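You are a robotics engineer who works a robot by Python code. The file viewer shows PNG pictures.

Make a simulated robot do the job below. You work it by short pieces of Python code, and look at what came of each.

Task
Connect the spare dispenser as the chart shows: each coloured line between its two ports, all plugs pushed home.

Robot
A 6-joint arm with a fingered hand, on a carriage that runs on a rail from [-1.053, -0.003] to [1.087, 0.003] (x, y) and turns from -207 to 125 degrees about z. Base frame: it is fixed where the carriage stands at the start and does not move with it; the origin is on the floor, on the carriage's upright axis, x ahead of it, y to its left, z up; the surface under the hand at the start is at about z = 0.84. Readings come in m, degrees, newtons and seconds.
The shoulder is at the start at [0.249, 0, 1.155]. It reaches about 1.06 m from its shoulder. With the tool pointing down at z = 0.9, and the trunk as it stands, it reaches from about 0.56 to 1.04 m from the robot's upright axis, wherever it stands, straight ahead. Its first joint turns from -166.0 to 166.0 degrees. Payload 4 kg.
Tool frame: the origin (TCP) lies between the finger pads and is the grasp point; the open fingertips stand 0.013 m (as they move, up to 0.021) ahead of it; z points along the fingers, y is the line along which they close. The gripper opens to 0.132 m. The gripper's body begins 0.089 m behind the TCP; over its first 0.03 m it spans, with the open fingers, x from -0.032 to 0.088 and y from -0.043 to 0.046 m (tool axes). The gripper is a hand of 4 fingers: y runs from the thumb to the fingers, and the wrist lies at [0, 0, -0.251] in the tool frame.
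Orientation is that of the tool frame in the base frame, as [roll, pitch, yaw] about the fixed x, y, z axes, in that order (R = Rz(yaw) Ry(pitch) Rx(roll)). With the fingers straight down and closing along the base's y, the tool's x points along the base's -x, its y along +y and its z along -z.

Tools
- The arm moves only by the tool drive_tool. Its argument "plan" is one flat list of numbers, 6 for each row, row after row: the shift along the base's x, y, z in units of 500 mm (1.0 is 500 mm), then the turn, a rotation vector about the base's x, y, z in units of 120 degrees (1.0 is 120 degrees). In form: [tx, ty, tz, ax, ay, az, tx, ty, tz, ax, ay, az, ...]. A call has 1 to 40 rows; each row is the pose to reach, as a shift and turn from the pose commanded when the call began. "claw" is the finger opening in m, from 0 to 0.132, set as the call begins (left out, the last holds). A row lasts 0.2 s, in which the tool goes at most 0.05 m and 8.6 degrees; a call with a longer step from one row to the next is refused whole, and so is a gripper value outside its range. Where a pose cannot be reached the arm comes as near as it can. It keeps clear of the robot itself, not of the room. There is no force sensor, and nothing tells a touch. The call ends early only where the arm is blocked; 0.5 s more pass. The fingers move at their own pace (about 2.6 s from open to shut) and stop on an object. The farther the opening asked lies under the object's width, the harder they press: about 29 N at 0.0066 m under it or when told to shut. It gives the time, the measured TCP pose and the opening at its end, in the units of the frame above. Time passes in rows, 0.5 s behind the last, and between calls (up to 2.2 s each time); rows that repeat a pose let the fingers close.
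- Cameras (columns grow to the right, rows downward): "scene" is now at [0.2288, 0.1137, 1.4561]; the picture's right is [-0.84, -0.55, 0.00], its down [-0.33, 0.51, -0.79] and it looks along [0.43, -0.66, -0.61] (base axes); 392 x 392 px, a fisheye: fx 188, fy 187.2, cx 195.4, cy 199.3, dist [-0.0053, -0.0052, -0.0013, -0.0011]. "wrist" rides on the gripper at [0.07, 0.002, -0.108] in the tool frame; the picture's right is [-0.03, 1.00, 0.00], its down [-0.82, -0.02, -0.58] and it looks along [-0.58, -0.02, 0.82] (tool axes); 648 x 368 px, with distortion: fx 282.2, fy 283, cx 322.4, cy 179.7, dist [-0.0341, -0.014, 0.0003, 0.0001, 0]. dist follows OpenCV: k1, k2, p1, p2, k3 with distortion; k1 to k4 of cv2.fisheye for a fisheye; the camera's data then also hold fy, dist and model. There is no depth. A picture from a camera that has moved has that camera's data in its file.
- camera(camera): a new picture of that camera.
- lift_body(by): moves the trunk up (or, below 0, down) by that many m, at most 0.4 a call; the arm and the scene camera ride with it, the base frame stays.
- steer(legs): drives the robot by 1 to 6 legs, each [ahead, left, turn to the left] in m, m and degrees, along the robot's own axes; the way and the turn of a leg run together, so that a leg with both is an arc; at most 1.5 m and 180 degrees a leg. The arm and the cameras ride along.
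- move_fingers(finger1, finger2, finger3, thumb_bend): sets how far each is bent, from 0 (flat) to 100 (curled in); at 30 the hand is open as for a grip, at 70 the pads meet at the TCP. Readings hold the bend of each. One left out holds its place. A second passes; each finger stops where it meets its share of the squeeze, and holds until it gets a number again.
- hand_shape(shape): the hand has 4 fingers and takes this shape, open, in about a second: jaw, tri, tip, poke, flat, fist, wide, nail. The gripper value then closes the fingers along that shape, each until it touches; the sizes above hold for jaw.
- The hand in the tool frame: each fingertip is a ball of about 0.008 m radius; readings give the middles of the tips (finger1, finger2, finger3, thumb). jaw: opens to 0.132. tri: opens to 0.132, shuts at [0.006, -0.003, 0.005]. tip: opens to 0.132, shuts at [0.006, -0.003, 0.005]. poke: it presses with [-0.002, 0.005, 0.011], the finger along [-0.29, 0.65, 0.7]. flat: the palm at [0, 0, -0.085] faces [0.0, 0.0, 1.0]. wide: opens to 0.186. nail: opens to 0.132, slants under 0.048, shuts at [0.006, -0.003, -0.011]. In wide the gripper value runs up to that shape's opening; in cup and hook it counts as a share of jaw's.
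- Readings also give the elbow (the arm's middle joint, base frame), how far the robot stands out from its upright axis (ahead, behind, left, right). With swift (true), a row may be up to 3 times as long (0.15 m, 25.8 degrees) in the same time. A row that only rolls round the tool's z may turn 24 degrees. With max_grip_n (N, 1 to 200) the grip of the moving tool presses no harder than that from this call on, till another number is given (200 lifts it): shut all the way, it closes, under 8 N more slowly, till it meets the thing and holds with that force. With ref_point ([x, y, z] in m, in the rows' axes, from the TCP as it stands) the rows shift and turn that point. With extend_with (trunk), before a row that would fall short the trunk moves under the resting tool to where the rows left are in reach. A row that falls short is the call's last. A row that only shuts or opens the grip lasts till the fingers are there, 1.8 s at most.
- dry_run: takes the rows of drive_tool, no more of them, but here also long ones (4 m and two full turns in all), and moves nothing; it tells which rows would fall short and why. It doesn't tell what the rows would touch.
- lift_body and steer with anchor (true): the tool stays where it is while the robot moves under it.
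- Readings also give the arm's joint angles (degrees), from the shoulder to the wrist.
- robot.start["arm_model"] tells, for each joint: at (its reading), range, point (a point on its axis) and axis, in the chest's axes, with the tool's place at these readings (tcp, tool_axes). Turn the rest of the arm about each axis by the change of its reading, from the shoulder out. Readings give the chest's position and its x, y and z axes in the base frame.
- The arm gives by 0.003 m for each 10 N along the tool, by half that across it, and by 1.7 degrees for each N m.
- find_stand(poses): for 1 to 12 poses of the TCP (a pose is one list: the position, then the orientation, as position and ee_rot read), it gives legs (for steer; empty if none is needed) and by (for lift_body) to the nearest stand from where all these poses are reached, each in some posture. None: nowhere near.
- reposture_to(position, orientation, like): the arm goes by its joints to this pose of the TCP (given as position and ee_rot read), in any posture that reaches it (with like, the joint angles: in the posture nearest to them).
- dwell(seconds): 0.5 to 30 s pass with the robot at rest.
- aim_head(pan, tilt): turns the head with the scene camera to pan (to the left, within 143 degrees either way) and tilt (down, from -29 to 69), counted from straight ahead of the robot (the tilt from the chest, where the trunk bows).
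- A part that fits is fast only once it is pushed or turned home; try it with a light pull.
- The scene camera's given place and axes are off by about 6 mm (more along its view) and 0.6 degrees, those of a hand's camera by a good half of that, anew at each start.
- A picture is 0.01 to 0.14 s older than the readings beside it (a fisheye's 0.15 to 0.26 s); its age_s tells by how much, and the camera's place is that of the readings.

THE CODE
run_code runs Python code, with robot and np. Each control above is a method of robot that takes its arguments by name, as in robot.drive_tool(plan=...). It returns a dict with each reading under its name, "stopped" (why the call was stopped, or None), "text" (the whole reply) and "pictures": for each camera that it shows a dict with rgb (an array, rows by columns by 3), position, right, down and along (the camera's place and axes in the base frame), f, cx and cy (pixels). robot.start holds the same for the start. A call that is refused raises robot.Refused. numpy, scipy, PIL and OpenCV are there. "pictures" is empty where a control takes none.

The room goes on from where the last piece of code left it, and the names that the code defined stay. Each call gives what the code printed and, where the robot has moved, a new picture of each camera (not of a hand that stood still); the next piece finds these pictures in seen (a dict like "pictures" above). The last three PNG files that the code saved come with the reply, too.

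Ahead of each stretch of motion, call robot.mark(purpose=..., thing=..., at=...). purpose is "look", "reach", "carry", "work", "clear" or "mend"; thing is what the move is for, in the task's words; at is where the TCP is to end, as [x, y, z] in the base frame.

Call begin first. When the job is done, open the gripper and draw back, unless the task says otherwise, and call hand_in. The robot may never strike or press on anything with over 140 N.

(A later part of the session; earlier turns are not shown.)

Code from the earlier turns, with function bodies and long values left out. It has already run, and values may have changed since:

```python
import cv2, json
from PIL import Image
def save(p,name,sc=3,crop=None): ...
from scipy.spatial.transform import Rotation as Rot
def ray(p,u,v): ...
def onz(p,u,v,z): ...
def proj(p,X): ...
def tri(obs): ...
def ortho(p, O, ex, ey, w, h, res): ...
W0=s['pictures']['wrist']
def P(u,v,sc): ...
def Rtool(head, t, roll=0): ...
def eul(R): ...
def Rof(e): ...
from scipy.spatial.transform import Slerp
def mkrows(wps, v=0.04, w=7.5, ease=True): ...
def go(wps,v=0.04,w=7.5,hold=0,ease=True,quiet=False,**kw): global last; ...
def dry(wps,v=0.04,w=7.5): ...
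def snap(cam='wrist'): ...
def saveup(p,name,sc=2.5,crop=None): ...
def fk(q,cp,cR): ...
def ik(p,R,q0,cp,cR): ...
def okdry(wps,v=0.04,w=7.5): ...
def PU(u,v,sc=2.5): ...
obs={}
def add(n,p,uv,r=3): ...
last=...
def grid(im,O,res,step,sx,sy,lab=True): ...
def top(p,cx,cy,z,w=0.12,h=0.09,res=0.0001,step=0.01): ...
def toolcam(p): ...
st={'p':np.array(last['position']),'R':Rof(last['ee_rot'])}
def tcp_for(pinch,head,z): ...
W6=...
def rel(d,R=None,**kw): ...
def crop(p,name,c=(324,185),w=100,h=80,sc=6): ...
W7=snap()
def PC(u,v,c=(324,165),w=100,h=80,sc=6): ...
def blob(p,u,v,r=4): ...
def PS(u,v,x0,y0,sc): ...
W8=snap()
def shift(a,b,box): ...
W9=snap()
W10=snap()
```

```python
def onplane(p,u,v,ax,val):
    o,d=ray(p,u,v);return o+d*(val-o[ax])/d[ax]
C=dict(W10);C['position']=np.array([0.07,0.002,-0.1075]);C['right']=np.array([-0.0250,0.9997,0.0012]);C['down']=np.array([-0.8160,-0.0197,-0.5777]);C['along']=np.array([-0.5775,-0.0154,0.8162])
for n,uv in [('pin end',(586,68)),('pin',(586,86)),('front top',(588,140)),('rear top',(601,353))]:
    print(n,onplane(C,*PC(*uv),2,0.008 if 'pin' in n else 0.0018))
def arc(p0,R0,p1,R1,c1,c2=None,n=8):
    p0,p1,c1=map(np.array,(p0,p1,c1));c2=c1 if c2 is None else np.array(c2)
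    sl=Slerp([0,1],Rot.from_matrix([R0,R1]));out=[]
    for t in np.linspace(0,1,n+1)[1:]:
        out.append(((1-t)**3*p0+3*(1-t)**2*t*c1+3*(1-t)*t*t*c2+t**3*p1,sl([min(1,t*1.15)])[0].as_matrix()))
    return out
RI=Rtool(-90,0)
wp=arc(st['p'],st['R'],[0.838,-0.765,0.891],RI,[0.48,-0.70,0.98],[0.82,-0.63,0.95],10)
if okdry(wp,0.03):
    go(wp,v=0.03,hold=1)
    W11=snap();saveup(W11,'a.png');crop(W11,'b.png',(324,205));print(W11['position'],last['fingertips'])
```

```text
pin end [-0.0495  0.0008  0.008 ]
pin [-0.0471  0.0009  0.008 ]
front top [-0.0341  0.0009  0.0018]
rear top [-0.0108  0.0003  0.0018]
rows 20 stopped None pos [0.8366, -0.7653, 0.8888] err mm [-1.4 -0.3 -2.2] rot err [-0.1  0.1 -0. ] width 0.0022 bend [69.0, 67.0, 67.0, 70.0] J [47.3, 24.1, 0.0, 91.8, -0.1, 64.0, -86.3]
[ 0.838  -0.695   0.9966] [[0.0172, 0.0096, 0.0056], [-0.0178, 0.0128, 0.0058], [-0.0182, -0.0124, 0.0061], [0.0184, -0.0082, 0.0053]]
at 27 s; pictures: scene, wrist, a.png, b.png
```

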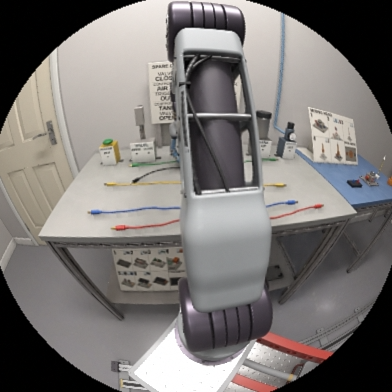

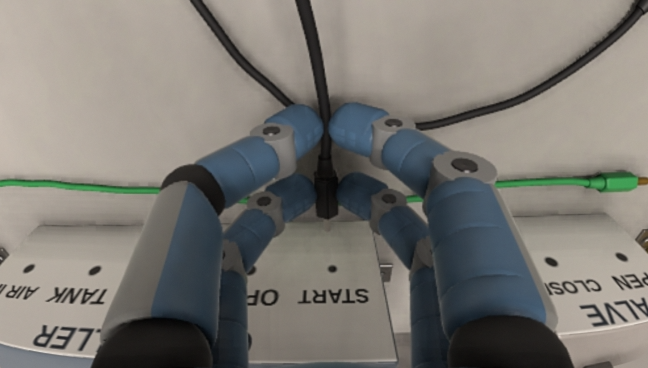

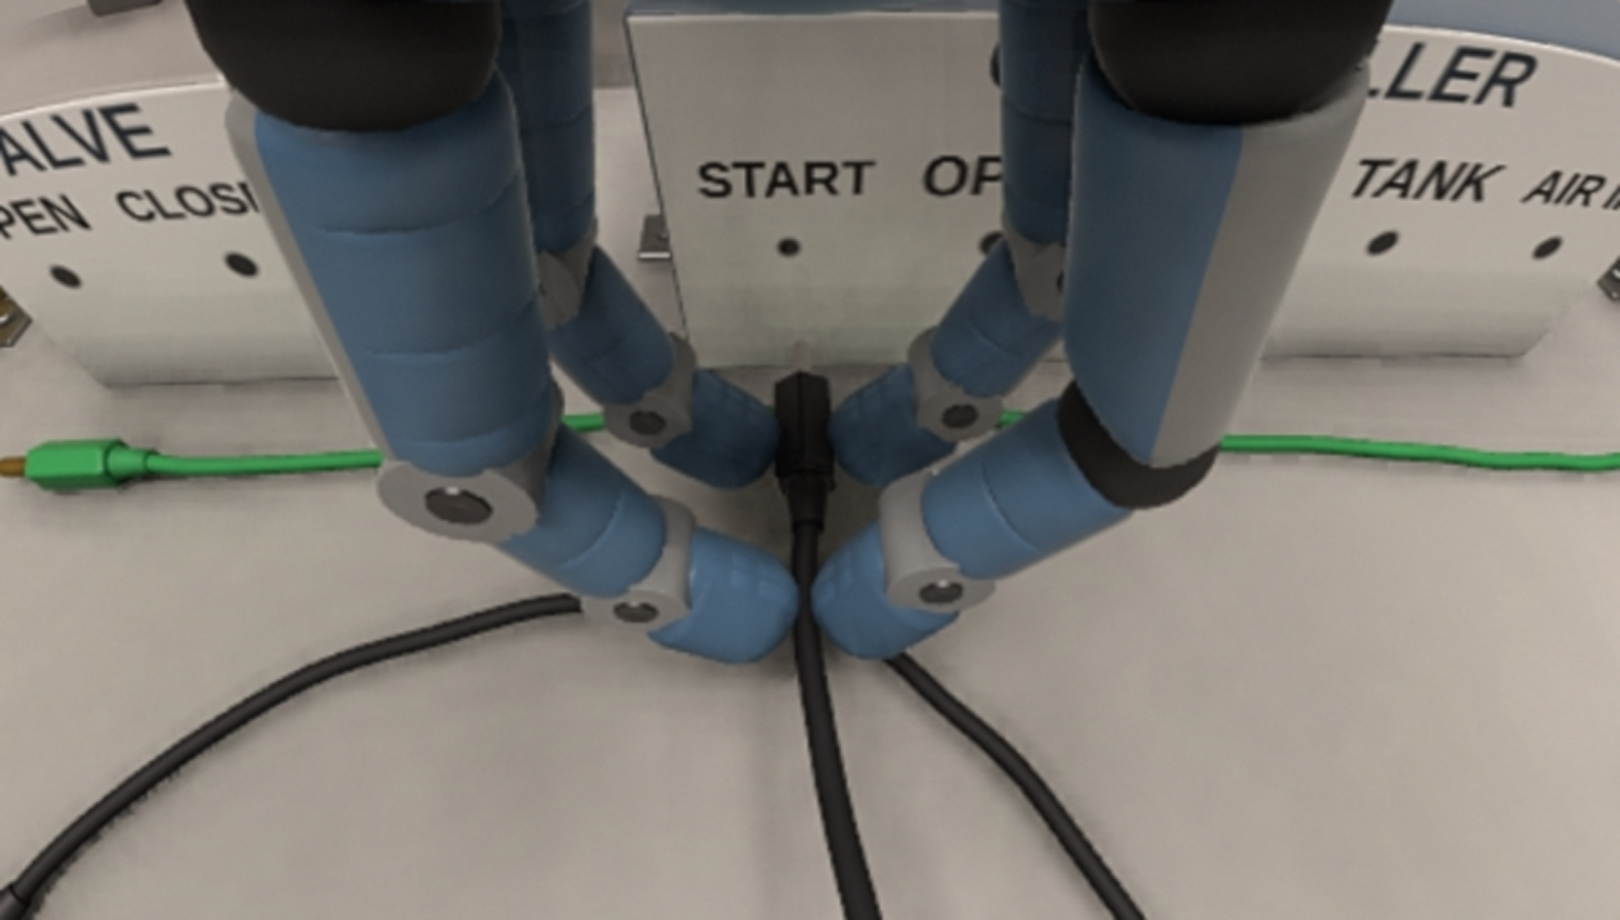

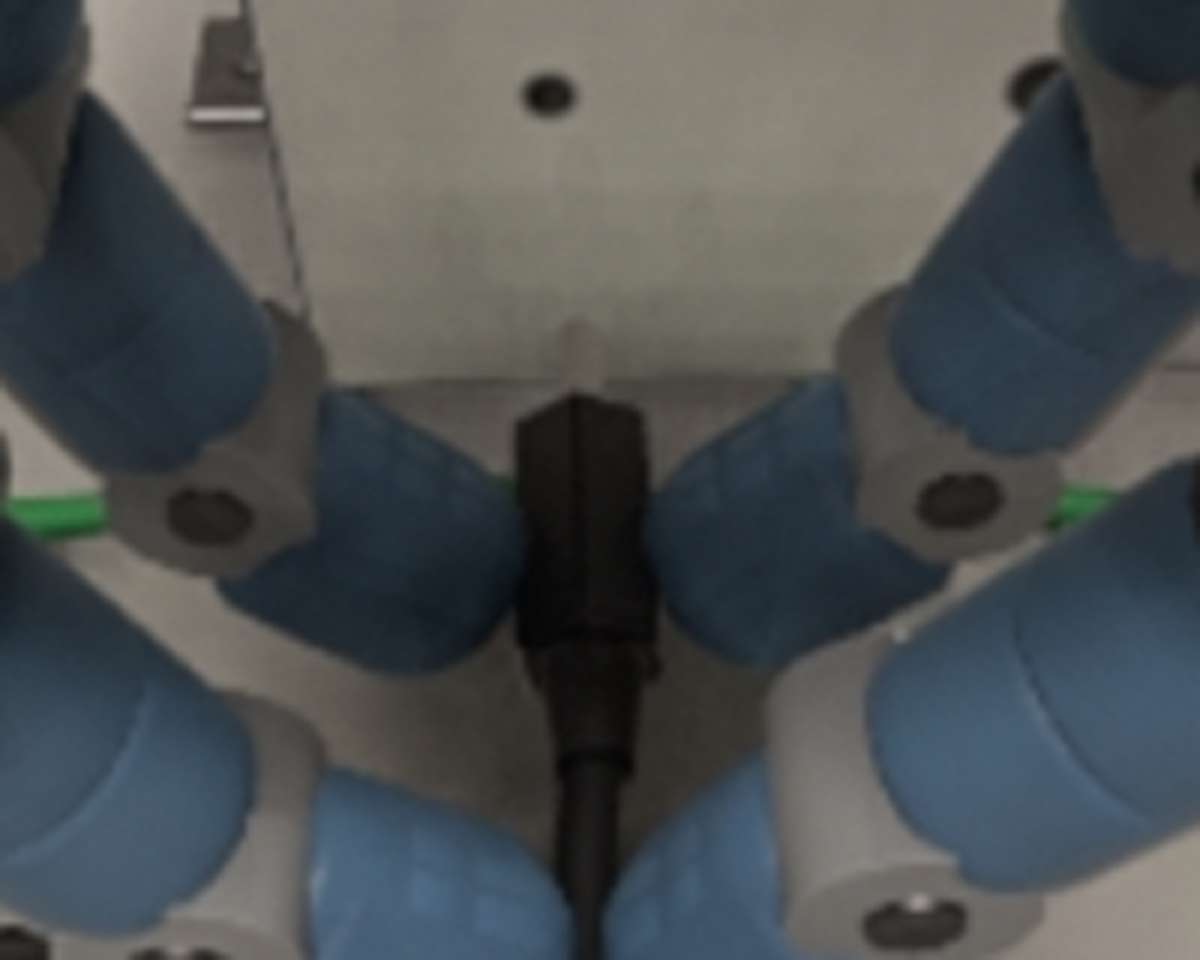

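```python
from scipy.optimize import least_squares
PX=dict(trig=1.1634,vopen=1.0296,vclose=0.9776,start=0.8379,copen=0.7857,cclose=0.7336,ctank=0.6816,cair=0.6296,tank=0.4737,reg=0.3228)
UNIT=dict(trig=0,vopen=1,vclose=1,start=2,copen=2,cclose=2,ctank=2,cair=2,tank=3,reg=4)
for n,uv in dict(vopen=(65,276),vclose=(241,265),start=(789,246),ctank=(1383,242),cair=(1547,247)).items(): add(n,W11,PU(*uv),9)
add('tank',W8,(634,50),18);add('tank',W9,(637,52),18);add('tank',W10,(572,32),15)
eobs=[]
def addedge(p,unit,x0,x1,y=-0.846,z=0.84):
    res=0.0001
    im=ortho(p,[x0,y,z+0.010],[1,0,0],[0,0,-1],x1-x0,0.020,res).astype(float).mean((1,2))
    from scipy.ndimage import gaussian_filter1d as gf
    d=gf(im,3)-gf(im,14);k=20+np.argmin(d[20:-20])
    uv=proj(p,[(x0+x1)/2,y,z+0.010-k*res])[0];eobs.append((p,unit,*uv));print('edge',unit,round(z+0.010-k*res,4),round(d[k],1))
for p in (W6,W7,W8,W9,W10): addedge(p,3,0.44,0.465)
addedge(W11,2,0.815,0.83);addedge(W11,2,0.848,0.862);addedge(W11,2,0.62,0.68);addedge(W11,1,0.985,1.04)
def camR(p): return np.stack([p['right'],p['down'],p['along']],1)
def adj(p,m,e):
    R=camR(p);u_,_,v_=np.linalg.svd(R);R=u_@v_
    R2=Rot.from_rotvec(e[3:]).as_matrix()@R@Rot.from_rotvec(m[3:]).as_matrix()
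    q=dict(p);q['position']=p['position']+R@m[:3]+e[:3];q['right'],q['down'],q['along']=R2.T;return q
def BA(verbose=True):
    global MNT,HOLE,TZ,FIT
    vs=[]
    for p in [o[0] for l in obs.values() for o in l]+[o[0] for o in eobs]:
        if not any(p is q for q in vs): vs.append(p)
    vi={id(p):i for i,p in enumerate(vs)};names=list(PX)
    def un(x): return x[:6],x[6:16],x[16:21],x[21],x[22],x[23],x[24:].reshape(-1,6)
    def res(x):
        m,px,uy,hz,tz,sl,E=un(x);cs=[adj(p,m,e) for p,e in zip(vs,E)];r=[]
        for n,l in obs.items():
            i=names.index(n);X=[px[i],uy[UNIT[n]]+sl*(px[i]-0.75),hz]
            for p,u,v in l: r+=list((proj(cs[vi[id(p)]],X)[0]-[u,v])/0.25)
        for p,un_,u,v in eobs:
            o,d=ray(cs[vi[id(p)]],u,v);X=o+d*(tz-o[2])/d[2];r.append((X[1]-uy[un_]-sl*(X[0]-0.75))/0.0005)
        r+=list(m[:3]/0.003)+list(m[3:]/0.006)+list((uy-uy.mean())/0.0005)+[sl/0.01]
        for p,e in zip(vs,E):
            k=4 if p is W0 else 1
            r+=list(e[:3]/0.0009/k)+list(e[3:]/0.002/k)
        return np.array(r)
    x0=np.r_[np.zeros(6),[PX[n] for n in names],[-0.845]*5,0.883,0.84,0,np.zeros(6*len(vs))]
    f=least_squares(res,x0,x_scale=0.001,loss='soft_l1',f_scale=2,max_nfev=15)
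    m,px,uy,hz,tz,sl,E=un(f.x);MNT=m;TZ=tz
    HOLE={n:np.array([px[i],uy[UNIT[n]]+sl*(px[i]-0.75),hz]) for i,n in enumerate(names)}
    FIT={id(p):adj(p,m,e) for p,e in zip(vs,E)}
    sd=np.sqrt(np.diag(np.linalg.inv(f.jac.T@f.jac)))
    if verbose:
        print('rms',np.sqrt((f.fun**2).mean()),'mount mm',m[:3]*1000,'+-',sd[:3]*1000,'deg',np.degrees(m[3:]));print('uy',uy,'slope',sl,'hz',hz,'tz',tz,'H',hz-tz,sd[16:24]);print(px)
        for p,e in zip(vs,E): print(p['position'],np.round(e[:3]*1000,1),np.round(np.degrees(e[3:]),2))
BA()
```

```text
edge 3 0.841 -7.2
edge 3 0.8402 -11.4
edge 3 0.8417 -11.2
edge 3 0.8383 -12.1
edge 3 0.84 -6.8
edge 2 0.8383 -3.1
edge 2 0.8388 -5.2
edge 2 0.84 -8.1
edge 1 0.8381 -8.5
rms 0.299434018261621 mount mm [-1.8361 -0.3304 -0.6081] +- [1.2418 1.4372 1.9042] deg [-0.2256  0.1732  0.0813]
uy [-0.8424 -0.8424 -0.8424 -0.8424 -0.8424] slope 0.0022238212753260688 hz 0.8855967832668795 tz 0.8431511707108053 H 0.042445612556074264 [0.0014 0.0013 0.0013 0.0014 0.0014 0.0023 0.0024 0.0036]
[1.1641 1.0298 0.9778 0.8377 0.7857 0.7337 0.6817 0.6298 0.4738 0.3243]
[ 0.7606 -0.4921  1.1706] [-0.   0.2  0. ] [ 0.02 -0.03  0.04]
[ 0.7607 -0.4915  1.1692] [ 0.5 -0.2  0.1] [-0.02  0.   -0.02]
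[ 0.4634 -0.4779  1.2692] [-0.  -0.1  0.2] [-0.03 -0.03 -0.  ]
[ 0.838  -0.695   0.9966] [-0.6 -0.  -0.5] [ 0.01 -0.    0.  ]
[ 0.2323 -0.4292  1.269 ] [ 0.5 -0.  -0.3] [0.03 0.01 0.08]
[ 0.4745 -0.7589  0.9896] [-0.1  0.3  0. ] [ 0.02 -0.   -0.01]
[ 0.4743 -0.7584  0.9636] [ 0.1 -0.1  0.1] [-0. -0.  0.]
[ 0.4742 -0.7584  0.9627] [ 1.2  0.5 -0.3] [ 0.02 -0.02  0.02]
[ 0.4762 -0.7574  0.9602] [-1.2 -0.7  0.2] [-0.04  0.03 -0.01]
[ 0.4756 -0.7558  0.991 ] [ 0.  -0.   0.2] [ 0. -0. -0.]
at 27 s; pictures: none, as the robot has not moved
```

```python
def cam(p): return FIT[id(p)] if id(p) in FIT else adj(p,MNT,np.zeros(6))
def incam(c,X): return camR(c).T@(np.array(X)-c['position'])
c8=cam(W8);X=onplane(c8,*PC(590,90),2,TZ+0.006);print('pin centre',X,'below cam',c8['position'][2]-X[2],'ahead',np.linalg.norm((X-c8['position'])[:2]))
print('cam over table W7,W8,W9',[cam(p)['position'][2]-TZ for p in (W7,W8,W9)])
c9=cam(W9);X=onplane(c9,*PC(585,80),2,TZ+0.006);print('pin centre',X,'below cam',c9['position'][2]-X[2],'ahead',np.linalg.norm((X-c9['position'])[:2]))
AH=np.linalg.norm((X-c9['position'])[:2])
def pinpos(c,uv,ah):
    o,d=ray(c,*uv);return o+d*ah/np.linalg.norm(d[:2])
c=cam(W11);Xp=pinpos(c,PC(577,340,(324,205)),AH);print('now',Xp,HOLE['start']-Xp)
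```

```text
pin centre [ 0.3607 -0.7708  0.8492] below cam 0.11352471672103825 ahead 0.11608848698093005
cam over table W7,W8,W9 [np.float64(0.12088980892462875), np.float64(0.11952471672103826), np.float64(0.11755649595660389)]
pin centre [ 0.3613 -0.7711  0.8492] below cam 0.11155649595660388 ahead 0.1151185609726701
now [ 0.8354 -0.8095  0.8825] [ 0.0024 -0.0327  0.0031]
at 27 s; pictures: none, as the robot has not moved
```

```python
a=onplane(c,*PC(577,392,(324,205)),2,Xp[2]+0.006);b=onplane(c,*PC(588,618,(324,205)),2,Xp[2]+0.006)
print('yaw',np.degrees(np.arctan2(*(a-b)[1::-1])),np.linalg.norm(a-b))
rel([0.0024,-0.022,0.0031],v=0.008,hold=2,claw=0.0)
W12=snap();crop(W12,'a.png',(326,220),60,48,10);print(W12['position'],last['fingertips'])
```

```text
yaw -88.94043864308026 0.024311240721354342
rows 7 stopped None pos [0.8374, -0.7864, 0.8913] err mm [-3.   0.6 -2.8] rot err [-0.1  0.1 -0. ] width 0.0015 bend [71.0, 69.0, 68.0, 71.0] J [47.2, 26.7, 0.0, 87.0, -0.1, 66.1, -86.2]
[ 0.8402 -0.7158  1.0001] [[0.018, 0.008, 0.0039], [-0.0179, 0.0097, 0.005], [-0.0179, -0.0108, 0.0052], [0.019, -0.0058, 0.0057]]
at 29 s; pictures: scene, wrist, a.png
```

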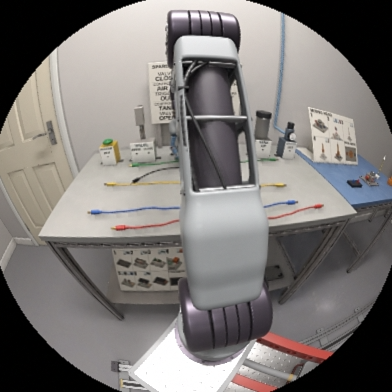

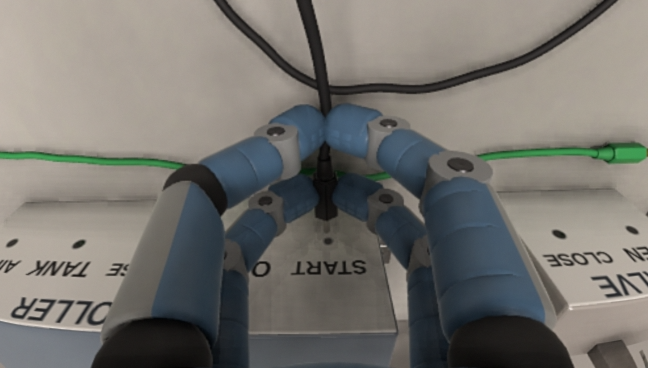

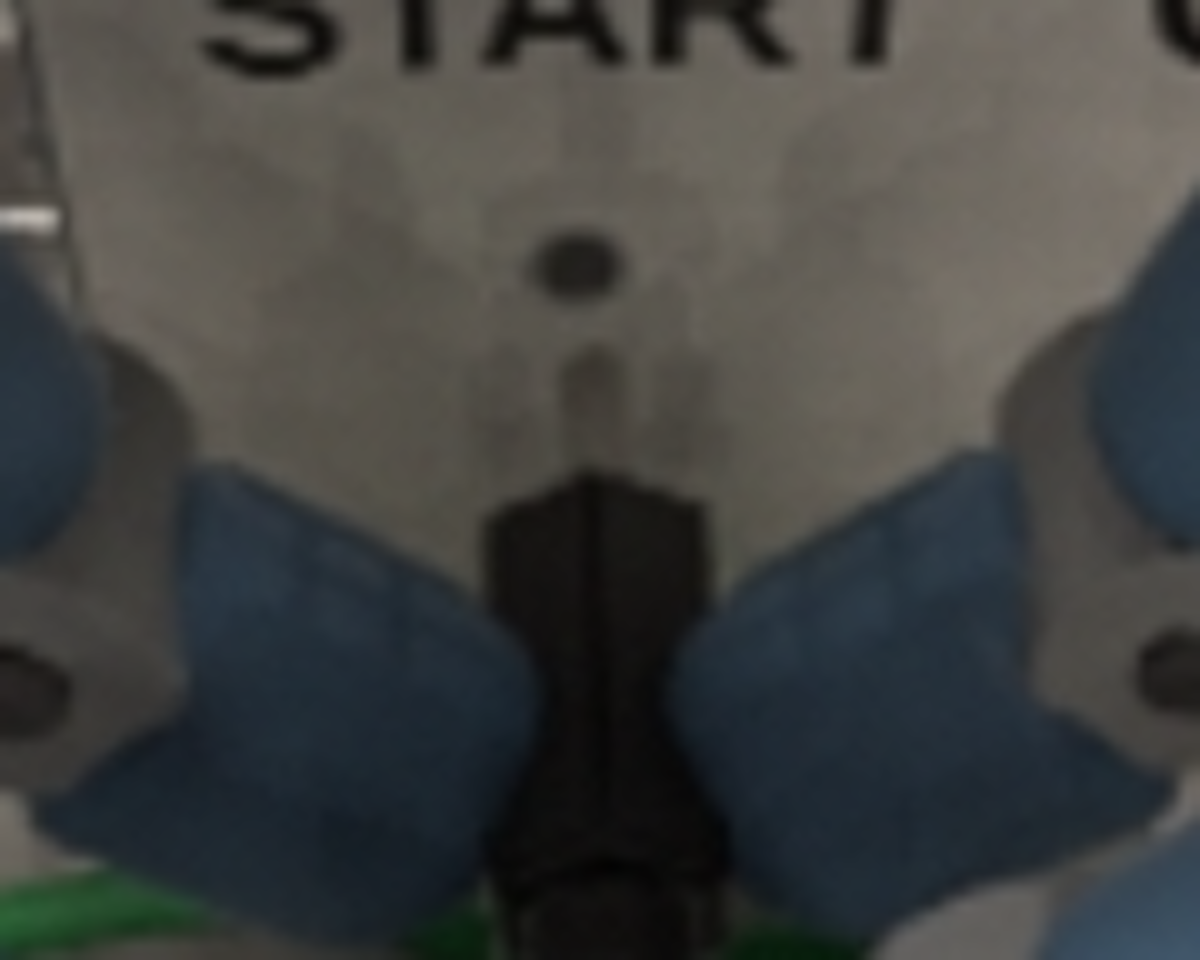

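```python
def findholes(p,skip=()):
    c=adj(p,MNT,np.zeros(6));out={}
    for n,X in HOLE.items():
        if n in skip: continue
        uv=proj(c,X)[0];dep=(X-c['position'])@c['along']
        if not(8<uv[0]<640 and 8<uv[1]<360): continue
        rad=0.0025 if n in('trig','start') else 0.0036
        # face-on patch, matched with a disc
        res=0.0002;w=0.024
        im=ortho(c,X+[-w/2,0,w/2],[1,0,0],[0,0,-1],w+1e-9,w+1e-9,res).astype(np.float32)
        g=im.mean(2);k=int(rad*1.55/res);yy,xx=np.mgrid[-k:k+1,-k:k+1]
        T=cv2.GaussianBlur((np.hypot(xx,yy)*res>rad).astype(np.float32),(0,0),max(1,dep/282/res*0.7))
        r=cv2.matchTemplate(g,T,cv2.TM_CCOEFF_NORMED);_,mx,_,l=cv2.minMaxLoc(r)
        if mx<0.9 or min(l)<1 or max(l)>r.shape[0]-2: continue
        sx=(r[l[1],l[0]-1]-r[l[1],l[0]+1])/(2*(r[l[1],l[0]-1]-2*mx+r[l[1],l[0]+1]));sy=(r[l[1]-1,l[0]]-r[l[1]+1,l[0]])/(2*(r[l[1]-1,l[0]]-2*mx+r[l[1]+1,l[0]]))
        Y=X+[-w/2+(l[0]+sx+k)*res,0,w/2-(l[1]+sy+k)*res]
        out[n]=(proj(c,Y)[0],round(mx,3))
    return out
def refine(p,skip=(),extra={},keep=True):
    h=findholes(p,skip);h.update({n:(np.array(uv),1) for n,uv in extra.items()})
    def res(e):
        c=adj(p,MNT,e);return np.r_[np.concatenate([(proj(c,HOLE[n])[0]-uv)/0.25 for n,(uv,m) in h.items()]+[np.zeros(0)]),e[:3]/0.0009,e[3:]/0.0015]
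    f=least_squares(res,np.zeros(6),x_scale=0.001,loss='soft_l1',f_scale=2);FIT[id(p)]=adj(p,MNT,f.x)
    print('holes',{n:m for n,(uv,m) in h.items()},'res px',np.round(f.fun[:-6]*.25,1),'corr',np.round(f.x[:3]*1000,1),np.round(np.degrees(f.x[3:]),2))
    if keep:
        for n,(uv,m) in h.items():
            if not any(o[0] is p for o in obs[n]): obs[n].append((p,*uv))
    return FIT[id(p)]
def PZ(u,v): return PC(u,v,(326,220),60,48,10)
def zoom(p,name='a.png'): crop(p,name,(326,220),60,48,10)
c=refine(W12)
Xp=pinpos(c,PZ(594,378),AH);print('now',Xp,HOLE['start']-Xp)
```

```text
holes {'vopen': 0.978, 'vclose': 0.983, 'start': 0.969, 'ctank': 0.982, 'cair': 0.976} res px [-0.   0.  -0.  -0.  -0.   0.1 -0.   0.   0.  -0. ] corr [-0.5 -0.4  0.1] [-0.01  0.01 -0.01]
now [ 0.8369 -0.8306  0.8879] [ 0.0008 -0.0116 -0.0023]
at 29 s; pictures: none, as the robot has not moved
```

```python
rel([0.0008,-0.008,-0.0023],v=0.005,hold=1)
W13=snap();zoom(W13);print(W13['position'],last['fingertips'])
c=refine(W13,skip=('start',));print(proj(c,HOLE['start']),PZ(594,378))
Xp=pinpos(c,PZ(594,378),AH);print('now',Xp,HOLE['start']-Xp)
```

```text
rows 5 stopped None pos [0.8417, -0.795, 0.8901] err mm [ 0.5  0.  -1.7] rot err [-0.1  0.1 -0. ] width 0.0015 bend [71.0, 69.0, 68.0, 71.0] J [47.0, 27.8, 0.0, 85.3, -0.1, 66.7, -86.0]
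[ 0.8426 -0.723   0.9988] [[0.018, 0.008, 0.0039], [-0.0179, 0.0097, 0.005], [-0.0179, -0.0108, 0.0052], [0.019, -0.0058, 0.0057]]
holes {'vopen': 0.936, 'vclose': 0.98, 'ctank': 0.979} res px [ 0.2  0.1 -0.2 -0.1  0.   0. ] corr [-0.3 -0.9  0.2] [-0.02 -0.02  0.02]
[[322.8444 232.6237]] (326.05, 229.65)
now [ 0.8396 -0.8383  0.8871] [-0.0019 -0.0039 -0.0015]
at 30 s; pictures: scene, wrist, a.png
```

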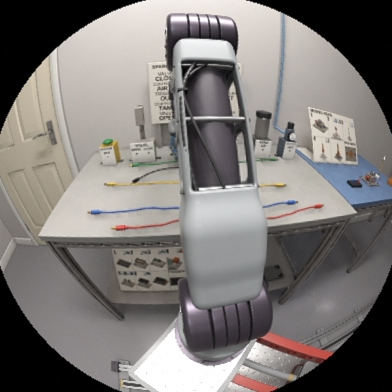

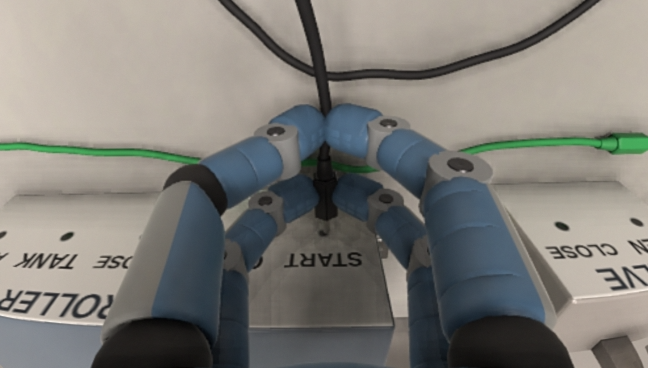

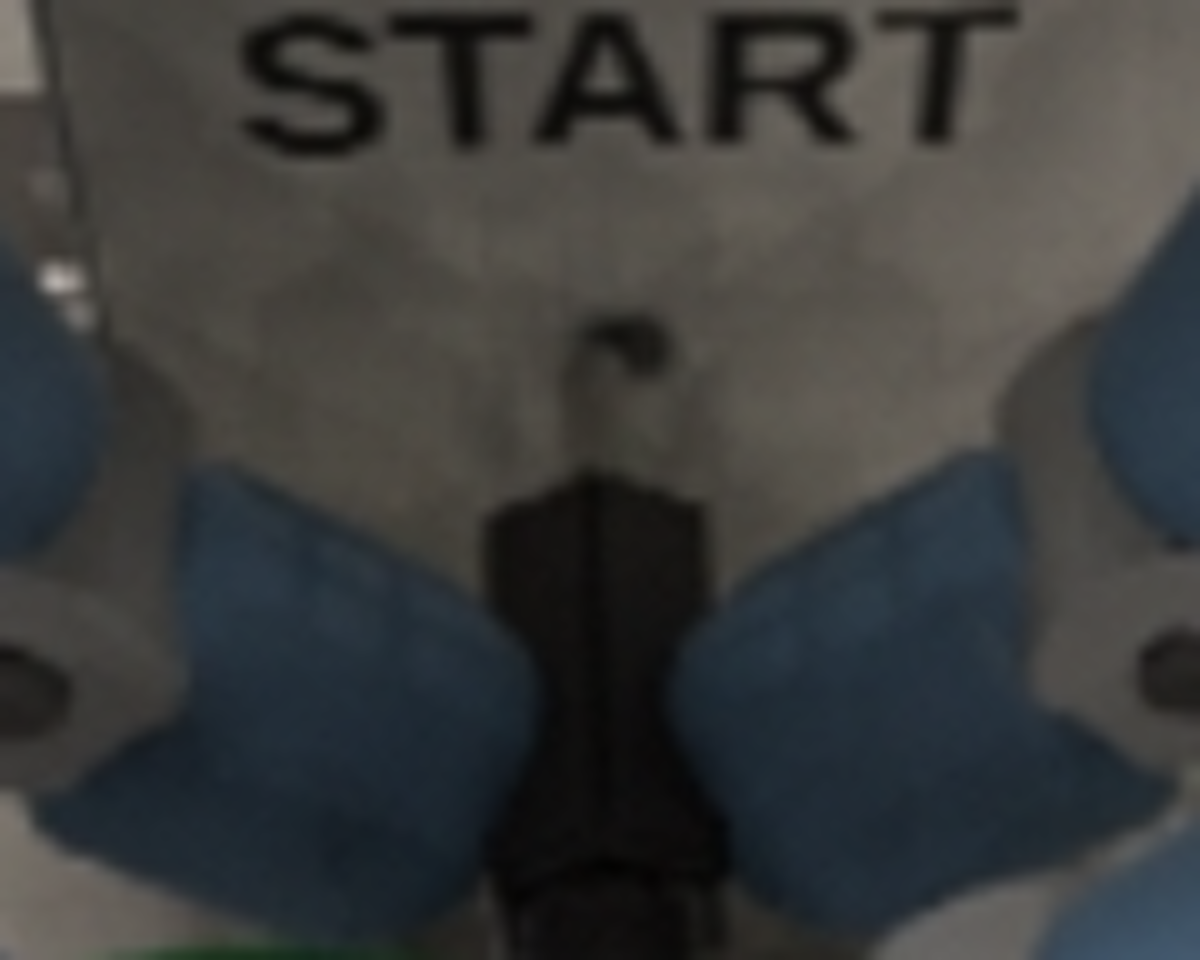

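```python
rel([-0.0016,-0.001,-0.0013],v=0.005,hold=1)
W14=snap();zoom(W14);print(W14['position'],last['fingertips'])
c=refine(W14,skip=('start',));print(proj(c,HOLE['start']),PZ(594,378))
Xp=pinpos(c,PZ(594,378),AH);print('now',Xp,HOLE['start']-Xp)
```

```text
rows 2 stopped None pos [0.8398, -0.7955, 0.8901] err mm [ 0.2  0.5 -0.4] rot err [-0.1  0.1 -0. ] width 0.0015 bend [71.0, 69.0, 68.0, 71.0] J [47.1, 27.9, 0.0, 85.5, -0.1, 66.5, -86.2]
[ 0.8423 -0.7233  0.9969] [[0.018, 0.008, 0.0039], [-0.0179, 0.0097, 0.005], [-0.0179, -0.0108, 0.0052], [0.019, -0.0058, 0.0057]]
holes {'vclose': 0.981, 'ctank': 0.98} res px [-0.  0. -0. -0.] corr [-0.9 -0.8  0.5] [-0.02  0.01 -0.04]
[[324.2782 234.5083]] (326.05, 229.65)
now [ 0.8388 -0.8386  0.8853] [-0.0011 -0.0036  0.0003]
at 31 s; pictures: scene, wrist, a.png
```

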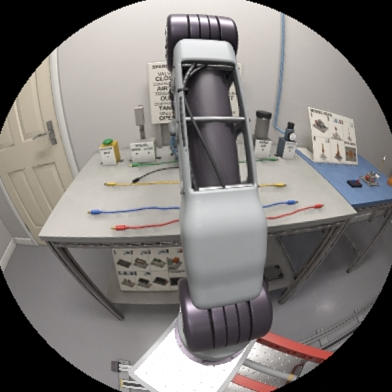

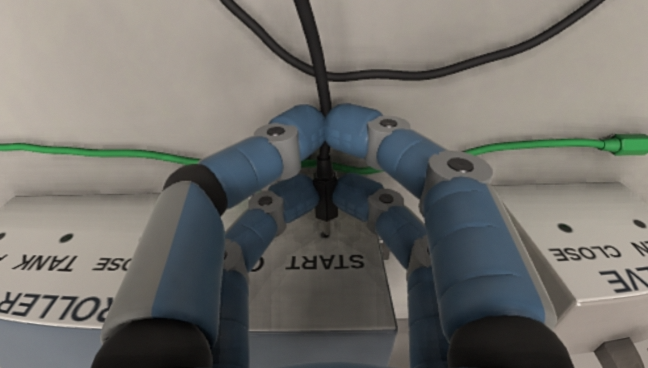

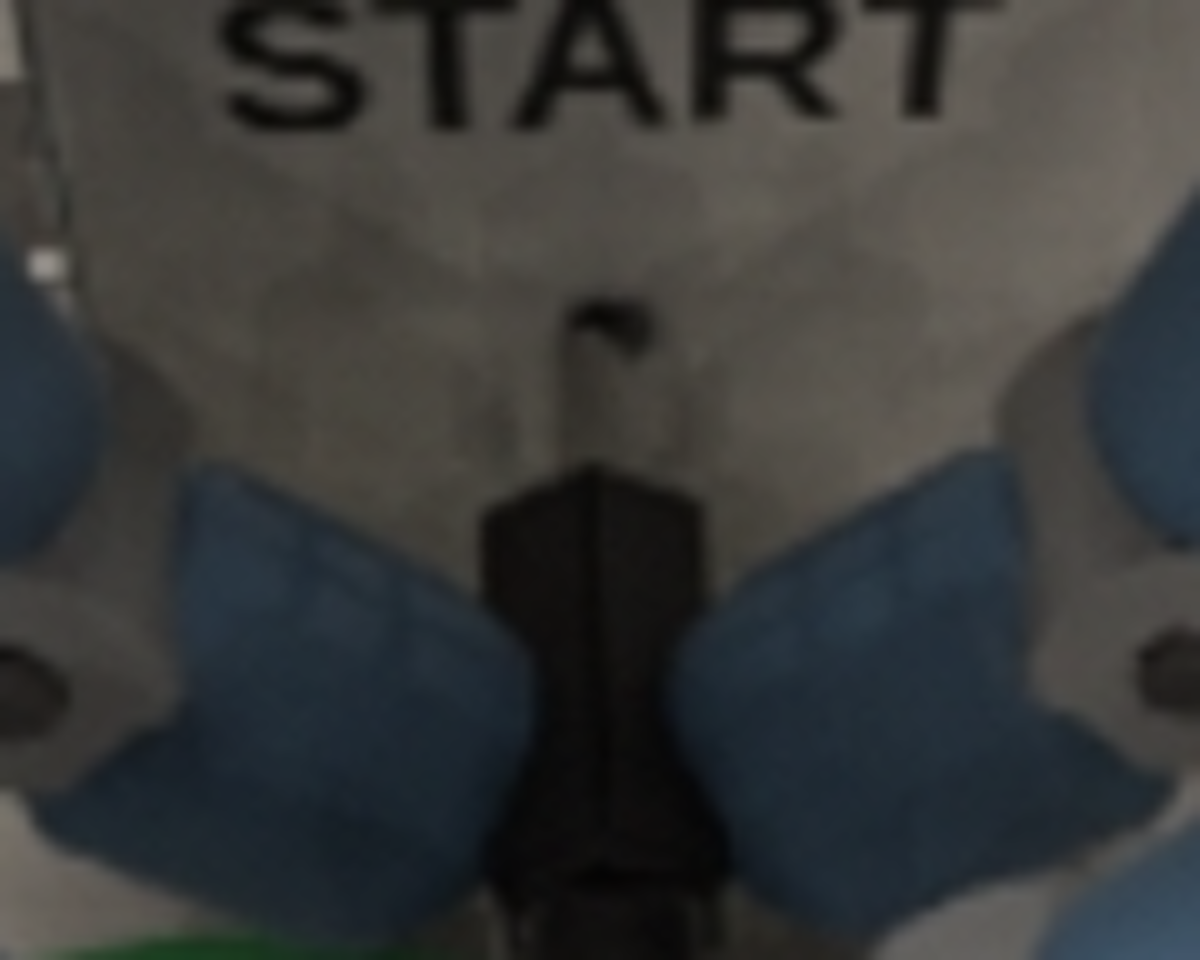

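```python
for a,b in ((W12,W13),(W13,W14)):
    print('front',shift(a,b,(312,205,340,223)),'rear',shift(a,b,(312,150,340,188)),[shift(a,b,x) for x in [(253,193,277,210),(374,191,398,208),(263,124,289,140),(376,116,400,132)]])
def enh(p,name,box=(300,205,352,250),sc=20):
    im=p['rgb'][box[1]:box[3],box[0]:box[2]][::-1,::-1].astype(np.float32)
    im=cv2.resize(im,None,fx=sc,fy=sc,interpolation=cv2.INTER_CUBIC);lo,hi=np.percentile(im,1),np.percentile(im,99.5)
    Image.fromarray((np.clip((im-lo)/(hi-lo),0,1)*255).astype(np.uint8)).save(name)
def avg(n=6):
    ps=[snap() for _ in range(n)];p=ps[-1];p['rgb']=np.mean([q['rgb'].astype(float) for q in ps],0).round().astype(np.uint8);return p
W15=avg();enh(W15,'a.png');enh(W13,'b.png');print(W15['position'],shift(W14,W15,(312,205,340,223)),shift(W14,W15,(285,250,365,275)))
```

```text
front [-0.03  0.04  1.  ] rear [ 0.05 -0.5   0.89] [array([-0.08, -0.01,  0.99]), array([0.01, 0.  , 1.  ]), array([-0.02, -0.01,  1.  ]), array([-0.  ,  0.02,  1.  ])]
front [0.33 0.57 0.99] rear [-0.02 -0.28  0.97] [array([ 0.13, -0.02,  0.99]), array([0.18, 0.  , 1.  ]), array([0.01, 0.01, 1.  ]), array([-0.02,  0.01,  1.  ])]
[ 0.8423 -0.7233  0.9969] [0.01 0.   1.  ] [ 0. -0.  1.]
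at 31 s; pictures: a.png, b.png
```

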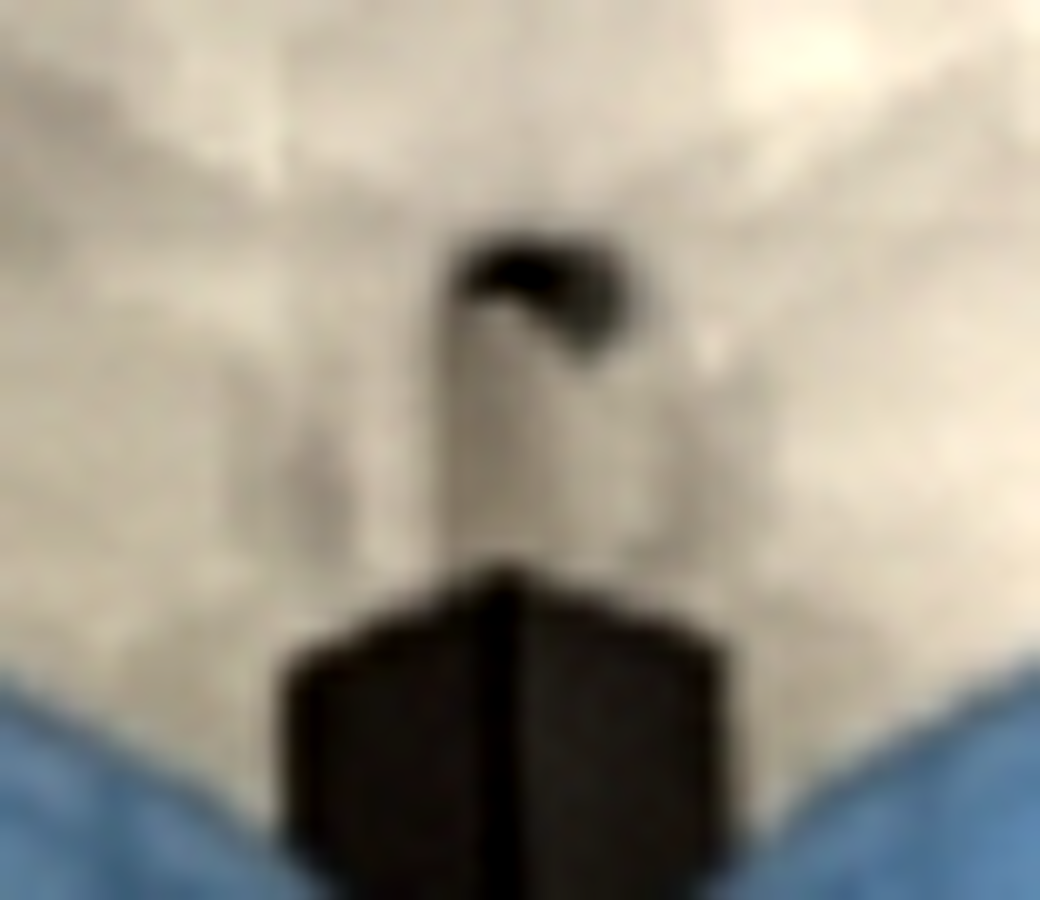

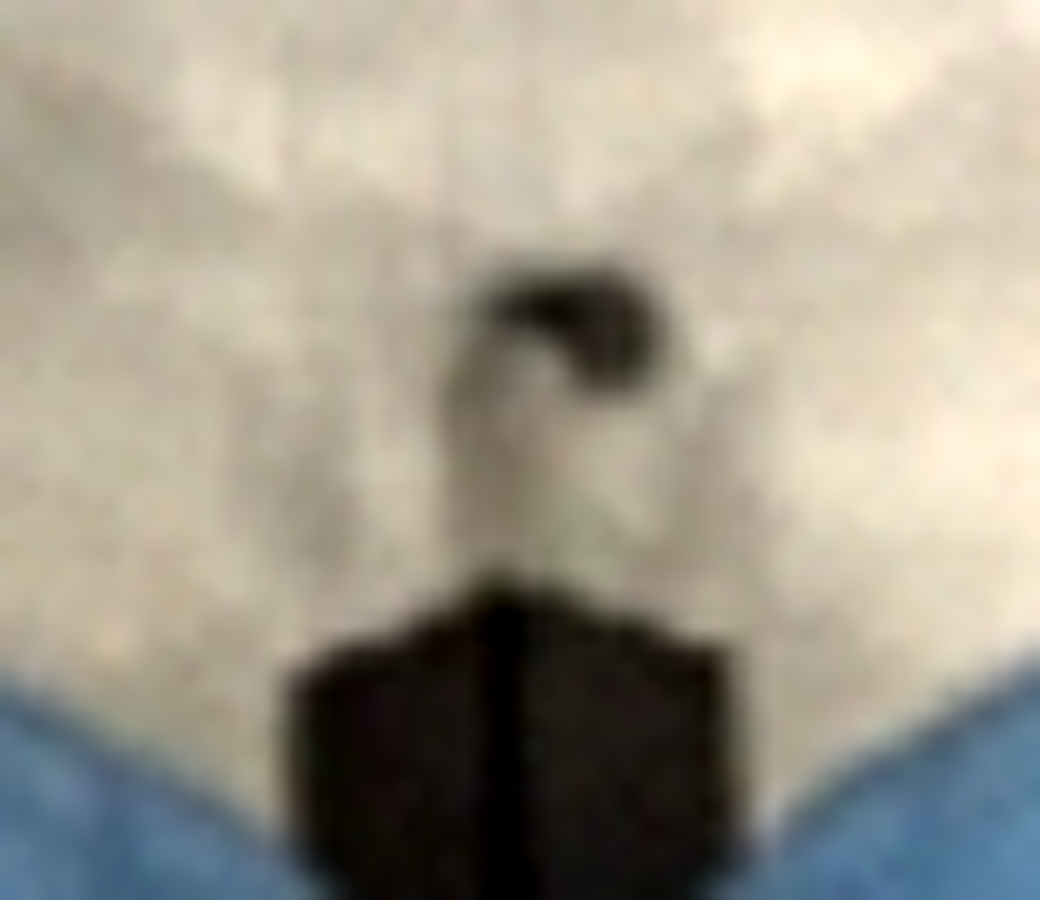

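```python
robot.mark(purpose="work",thing="black plug into controller START",at=[0.8386,-0.812,0.891])
def path(ds,hold=1,**kw):
    global last
    rows=[np.r_[np.array(d)/0.5,0,0,0] for d in ds];rows+=[rows[-1]]*hold
    r=robot.drive_tool(plan=[float(a) for a in np.ravel(rows)],**kw);last=r;st['p']=st['p']+np.array(ds[-1])
    print('stopped',r['stopped'],'cmd',st['p'],'pos',r['position'],'rot',r['ee_rot'],'width',r['width'],'bend',r['bend'])
    if r['stopped']: print(r['text'])
    return r
path([[-0.0005,0.001,0.0005],[-0.0012,0.001,0.0012],[-0.0012,-0.001,0.0012],[-0.0012,-0.004,0.0012]])
W16=avg(4);zoom(W16);enh(W16,'b.png');print(W16['position'],last['fingertips'])
c=refine(W16,skip=('start',));print(c['position']-cam(W14)['position'],proj(c,HOLE['start']))
print('front',shift(W13,W16,(312,205,340,223)),'rear',shift(W13,W16,(312,150,340,188)))
```

```text
stopped None cmd [ 0.8384 -0.8     0.8917] pos [0.837, -0.7943, 0.8894] rot [-179.9, -0.5, 90.0] width 0.0015 bend [71.0, 69.0, 69.0, 71.0]
[ 0.8396 -0.725   0.9979] [[0.018, 0.008, 0.0039], [-0.0179, 0.0097, 0.005], [-0.0179, -0.0108, 0.0052], [0.019, -0.0058, 0.0057]]
holes {'vclose': 0.981, 'ctank': 0.981} res px [-0.   0.1 -0.  -0. ] corr [-1.1 -0.7  0.3] [-0.02 -0.   -0.06]
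[-0.0029 -0.0016  0.0008] [[329.311  233.6885]]
front [ 0.27 -0.74  0.99] rear [ 0.15 -0.73  0.96]
at 32 s; pictures: scene, wrist, a.png, b.png
```

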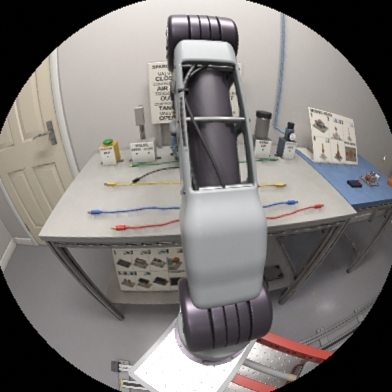

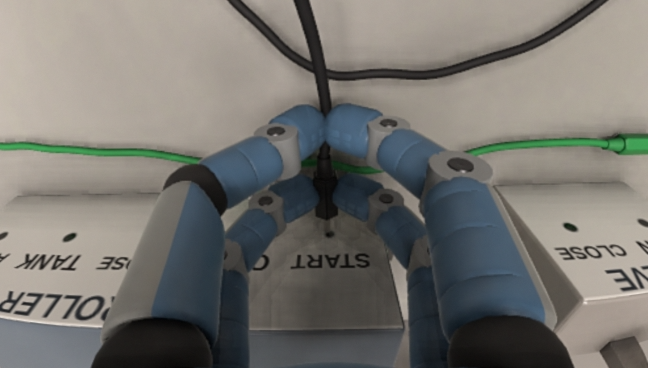

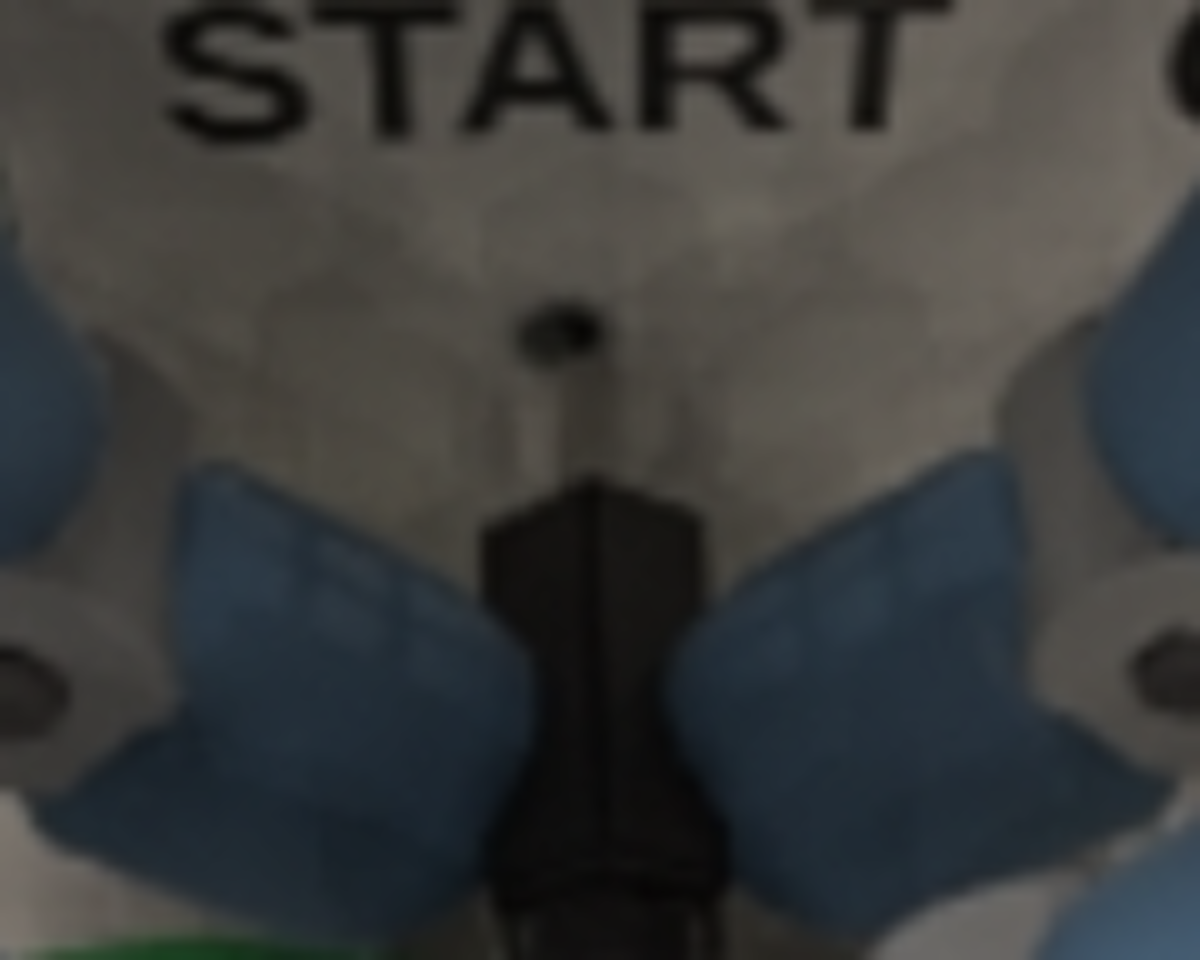

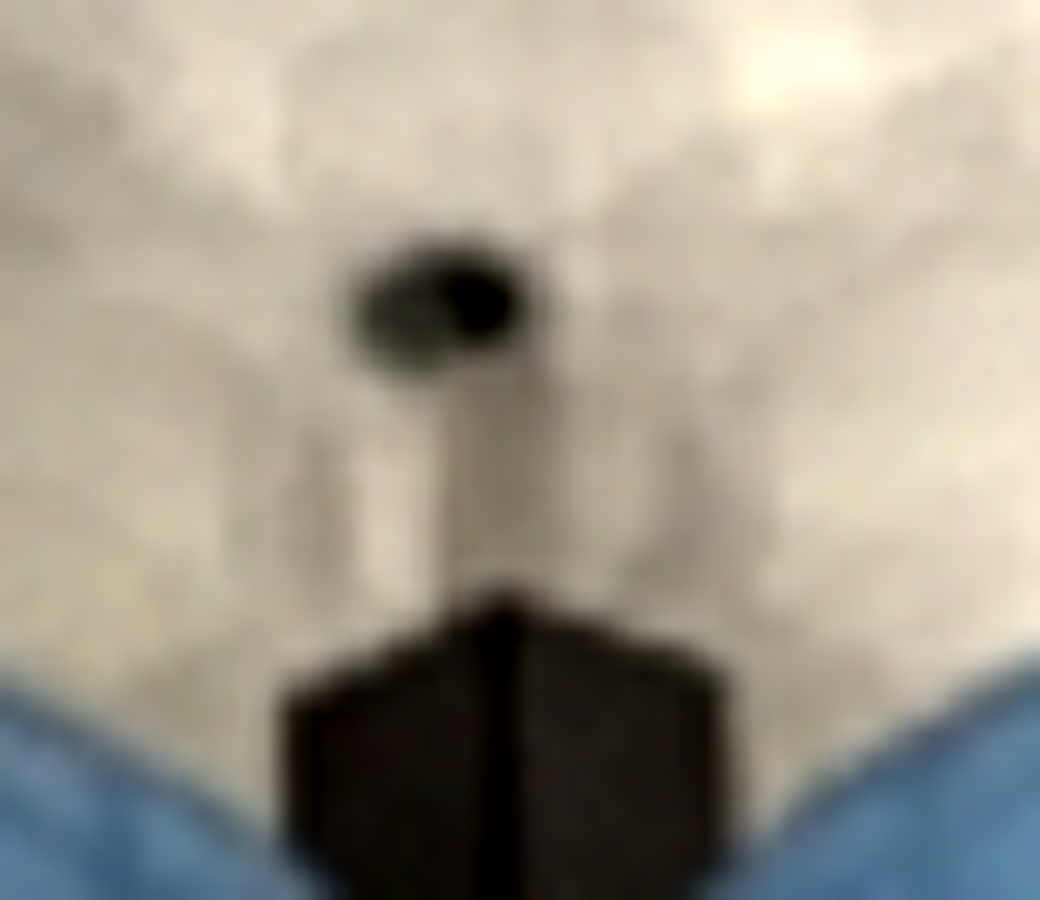

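```python
robot.mark(purpose="mend",thing="black plug: line up with controller START again",at=[0.8395,-0.793,0.893])
path([[0,0.004,0],[0.0008,0.007,0.0008],[0.0015,0.007,0.0015]],hold=2)
W17=avg(4);zoom(W17);enh(W17,'b.png');print(W17['position'],last['fingertips'],last['joint angles'])
c=refine(W17,skip=('start',));print(c['position'],proj(c,HOLE['start']))
print('front',shift(W13,W17,(312,205,340,223)),'rear',shift(W13,W17,(312,150,340,188)))
```

```text
stopped None cmd [ 0.8399 -0.793   0.8932] pos [0.8388, -0.7947, 0.8921] rot [-179.9, 0.2, 89.8] width 0.0015 bend [71.0, 69.0, 68.0, 71.0]
[ 0.8402 -0.7235  1.0008] [[0.018, 0.008, 0.0039], [-0.0179, 0.0097, 0.005], [-0.0179, -0.0108, 0.0052], [0.0195, -0.0059, 0.0039]] [47.3, 27.7, 0.0, 85.5, -0.1, 66.6, -86.2]
holes {'vclose': 0.984, 'ctank': 0.982} res px [-0.  -0.1  0.   0. ] corr [-0.5  0.2 -1.3] [0.02 0.04 0.01]
[ 0.8379 -0.7226  0.9998] [[327.2957 232.6858]]
front [0.19 0.11 1.  ] rear [ 0.17 -0.12  0.99]
at 33 s; pictures: scene, wrist, a.png, b.png
```

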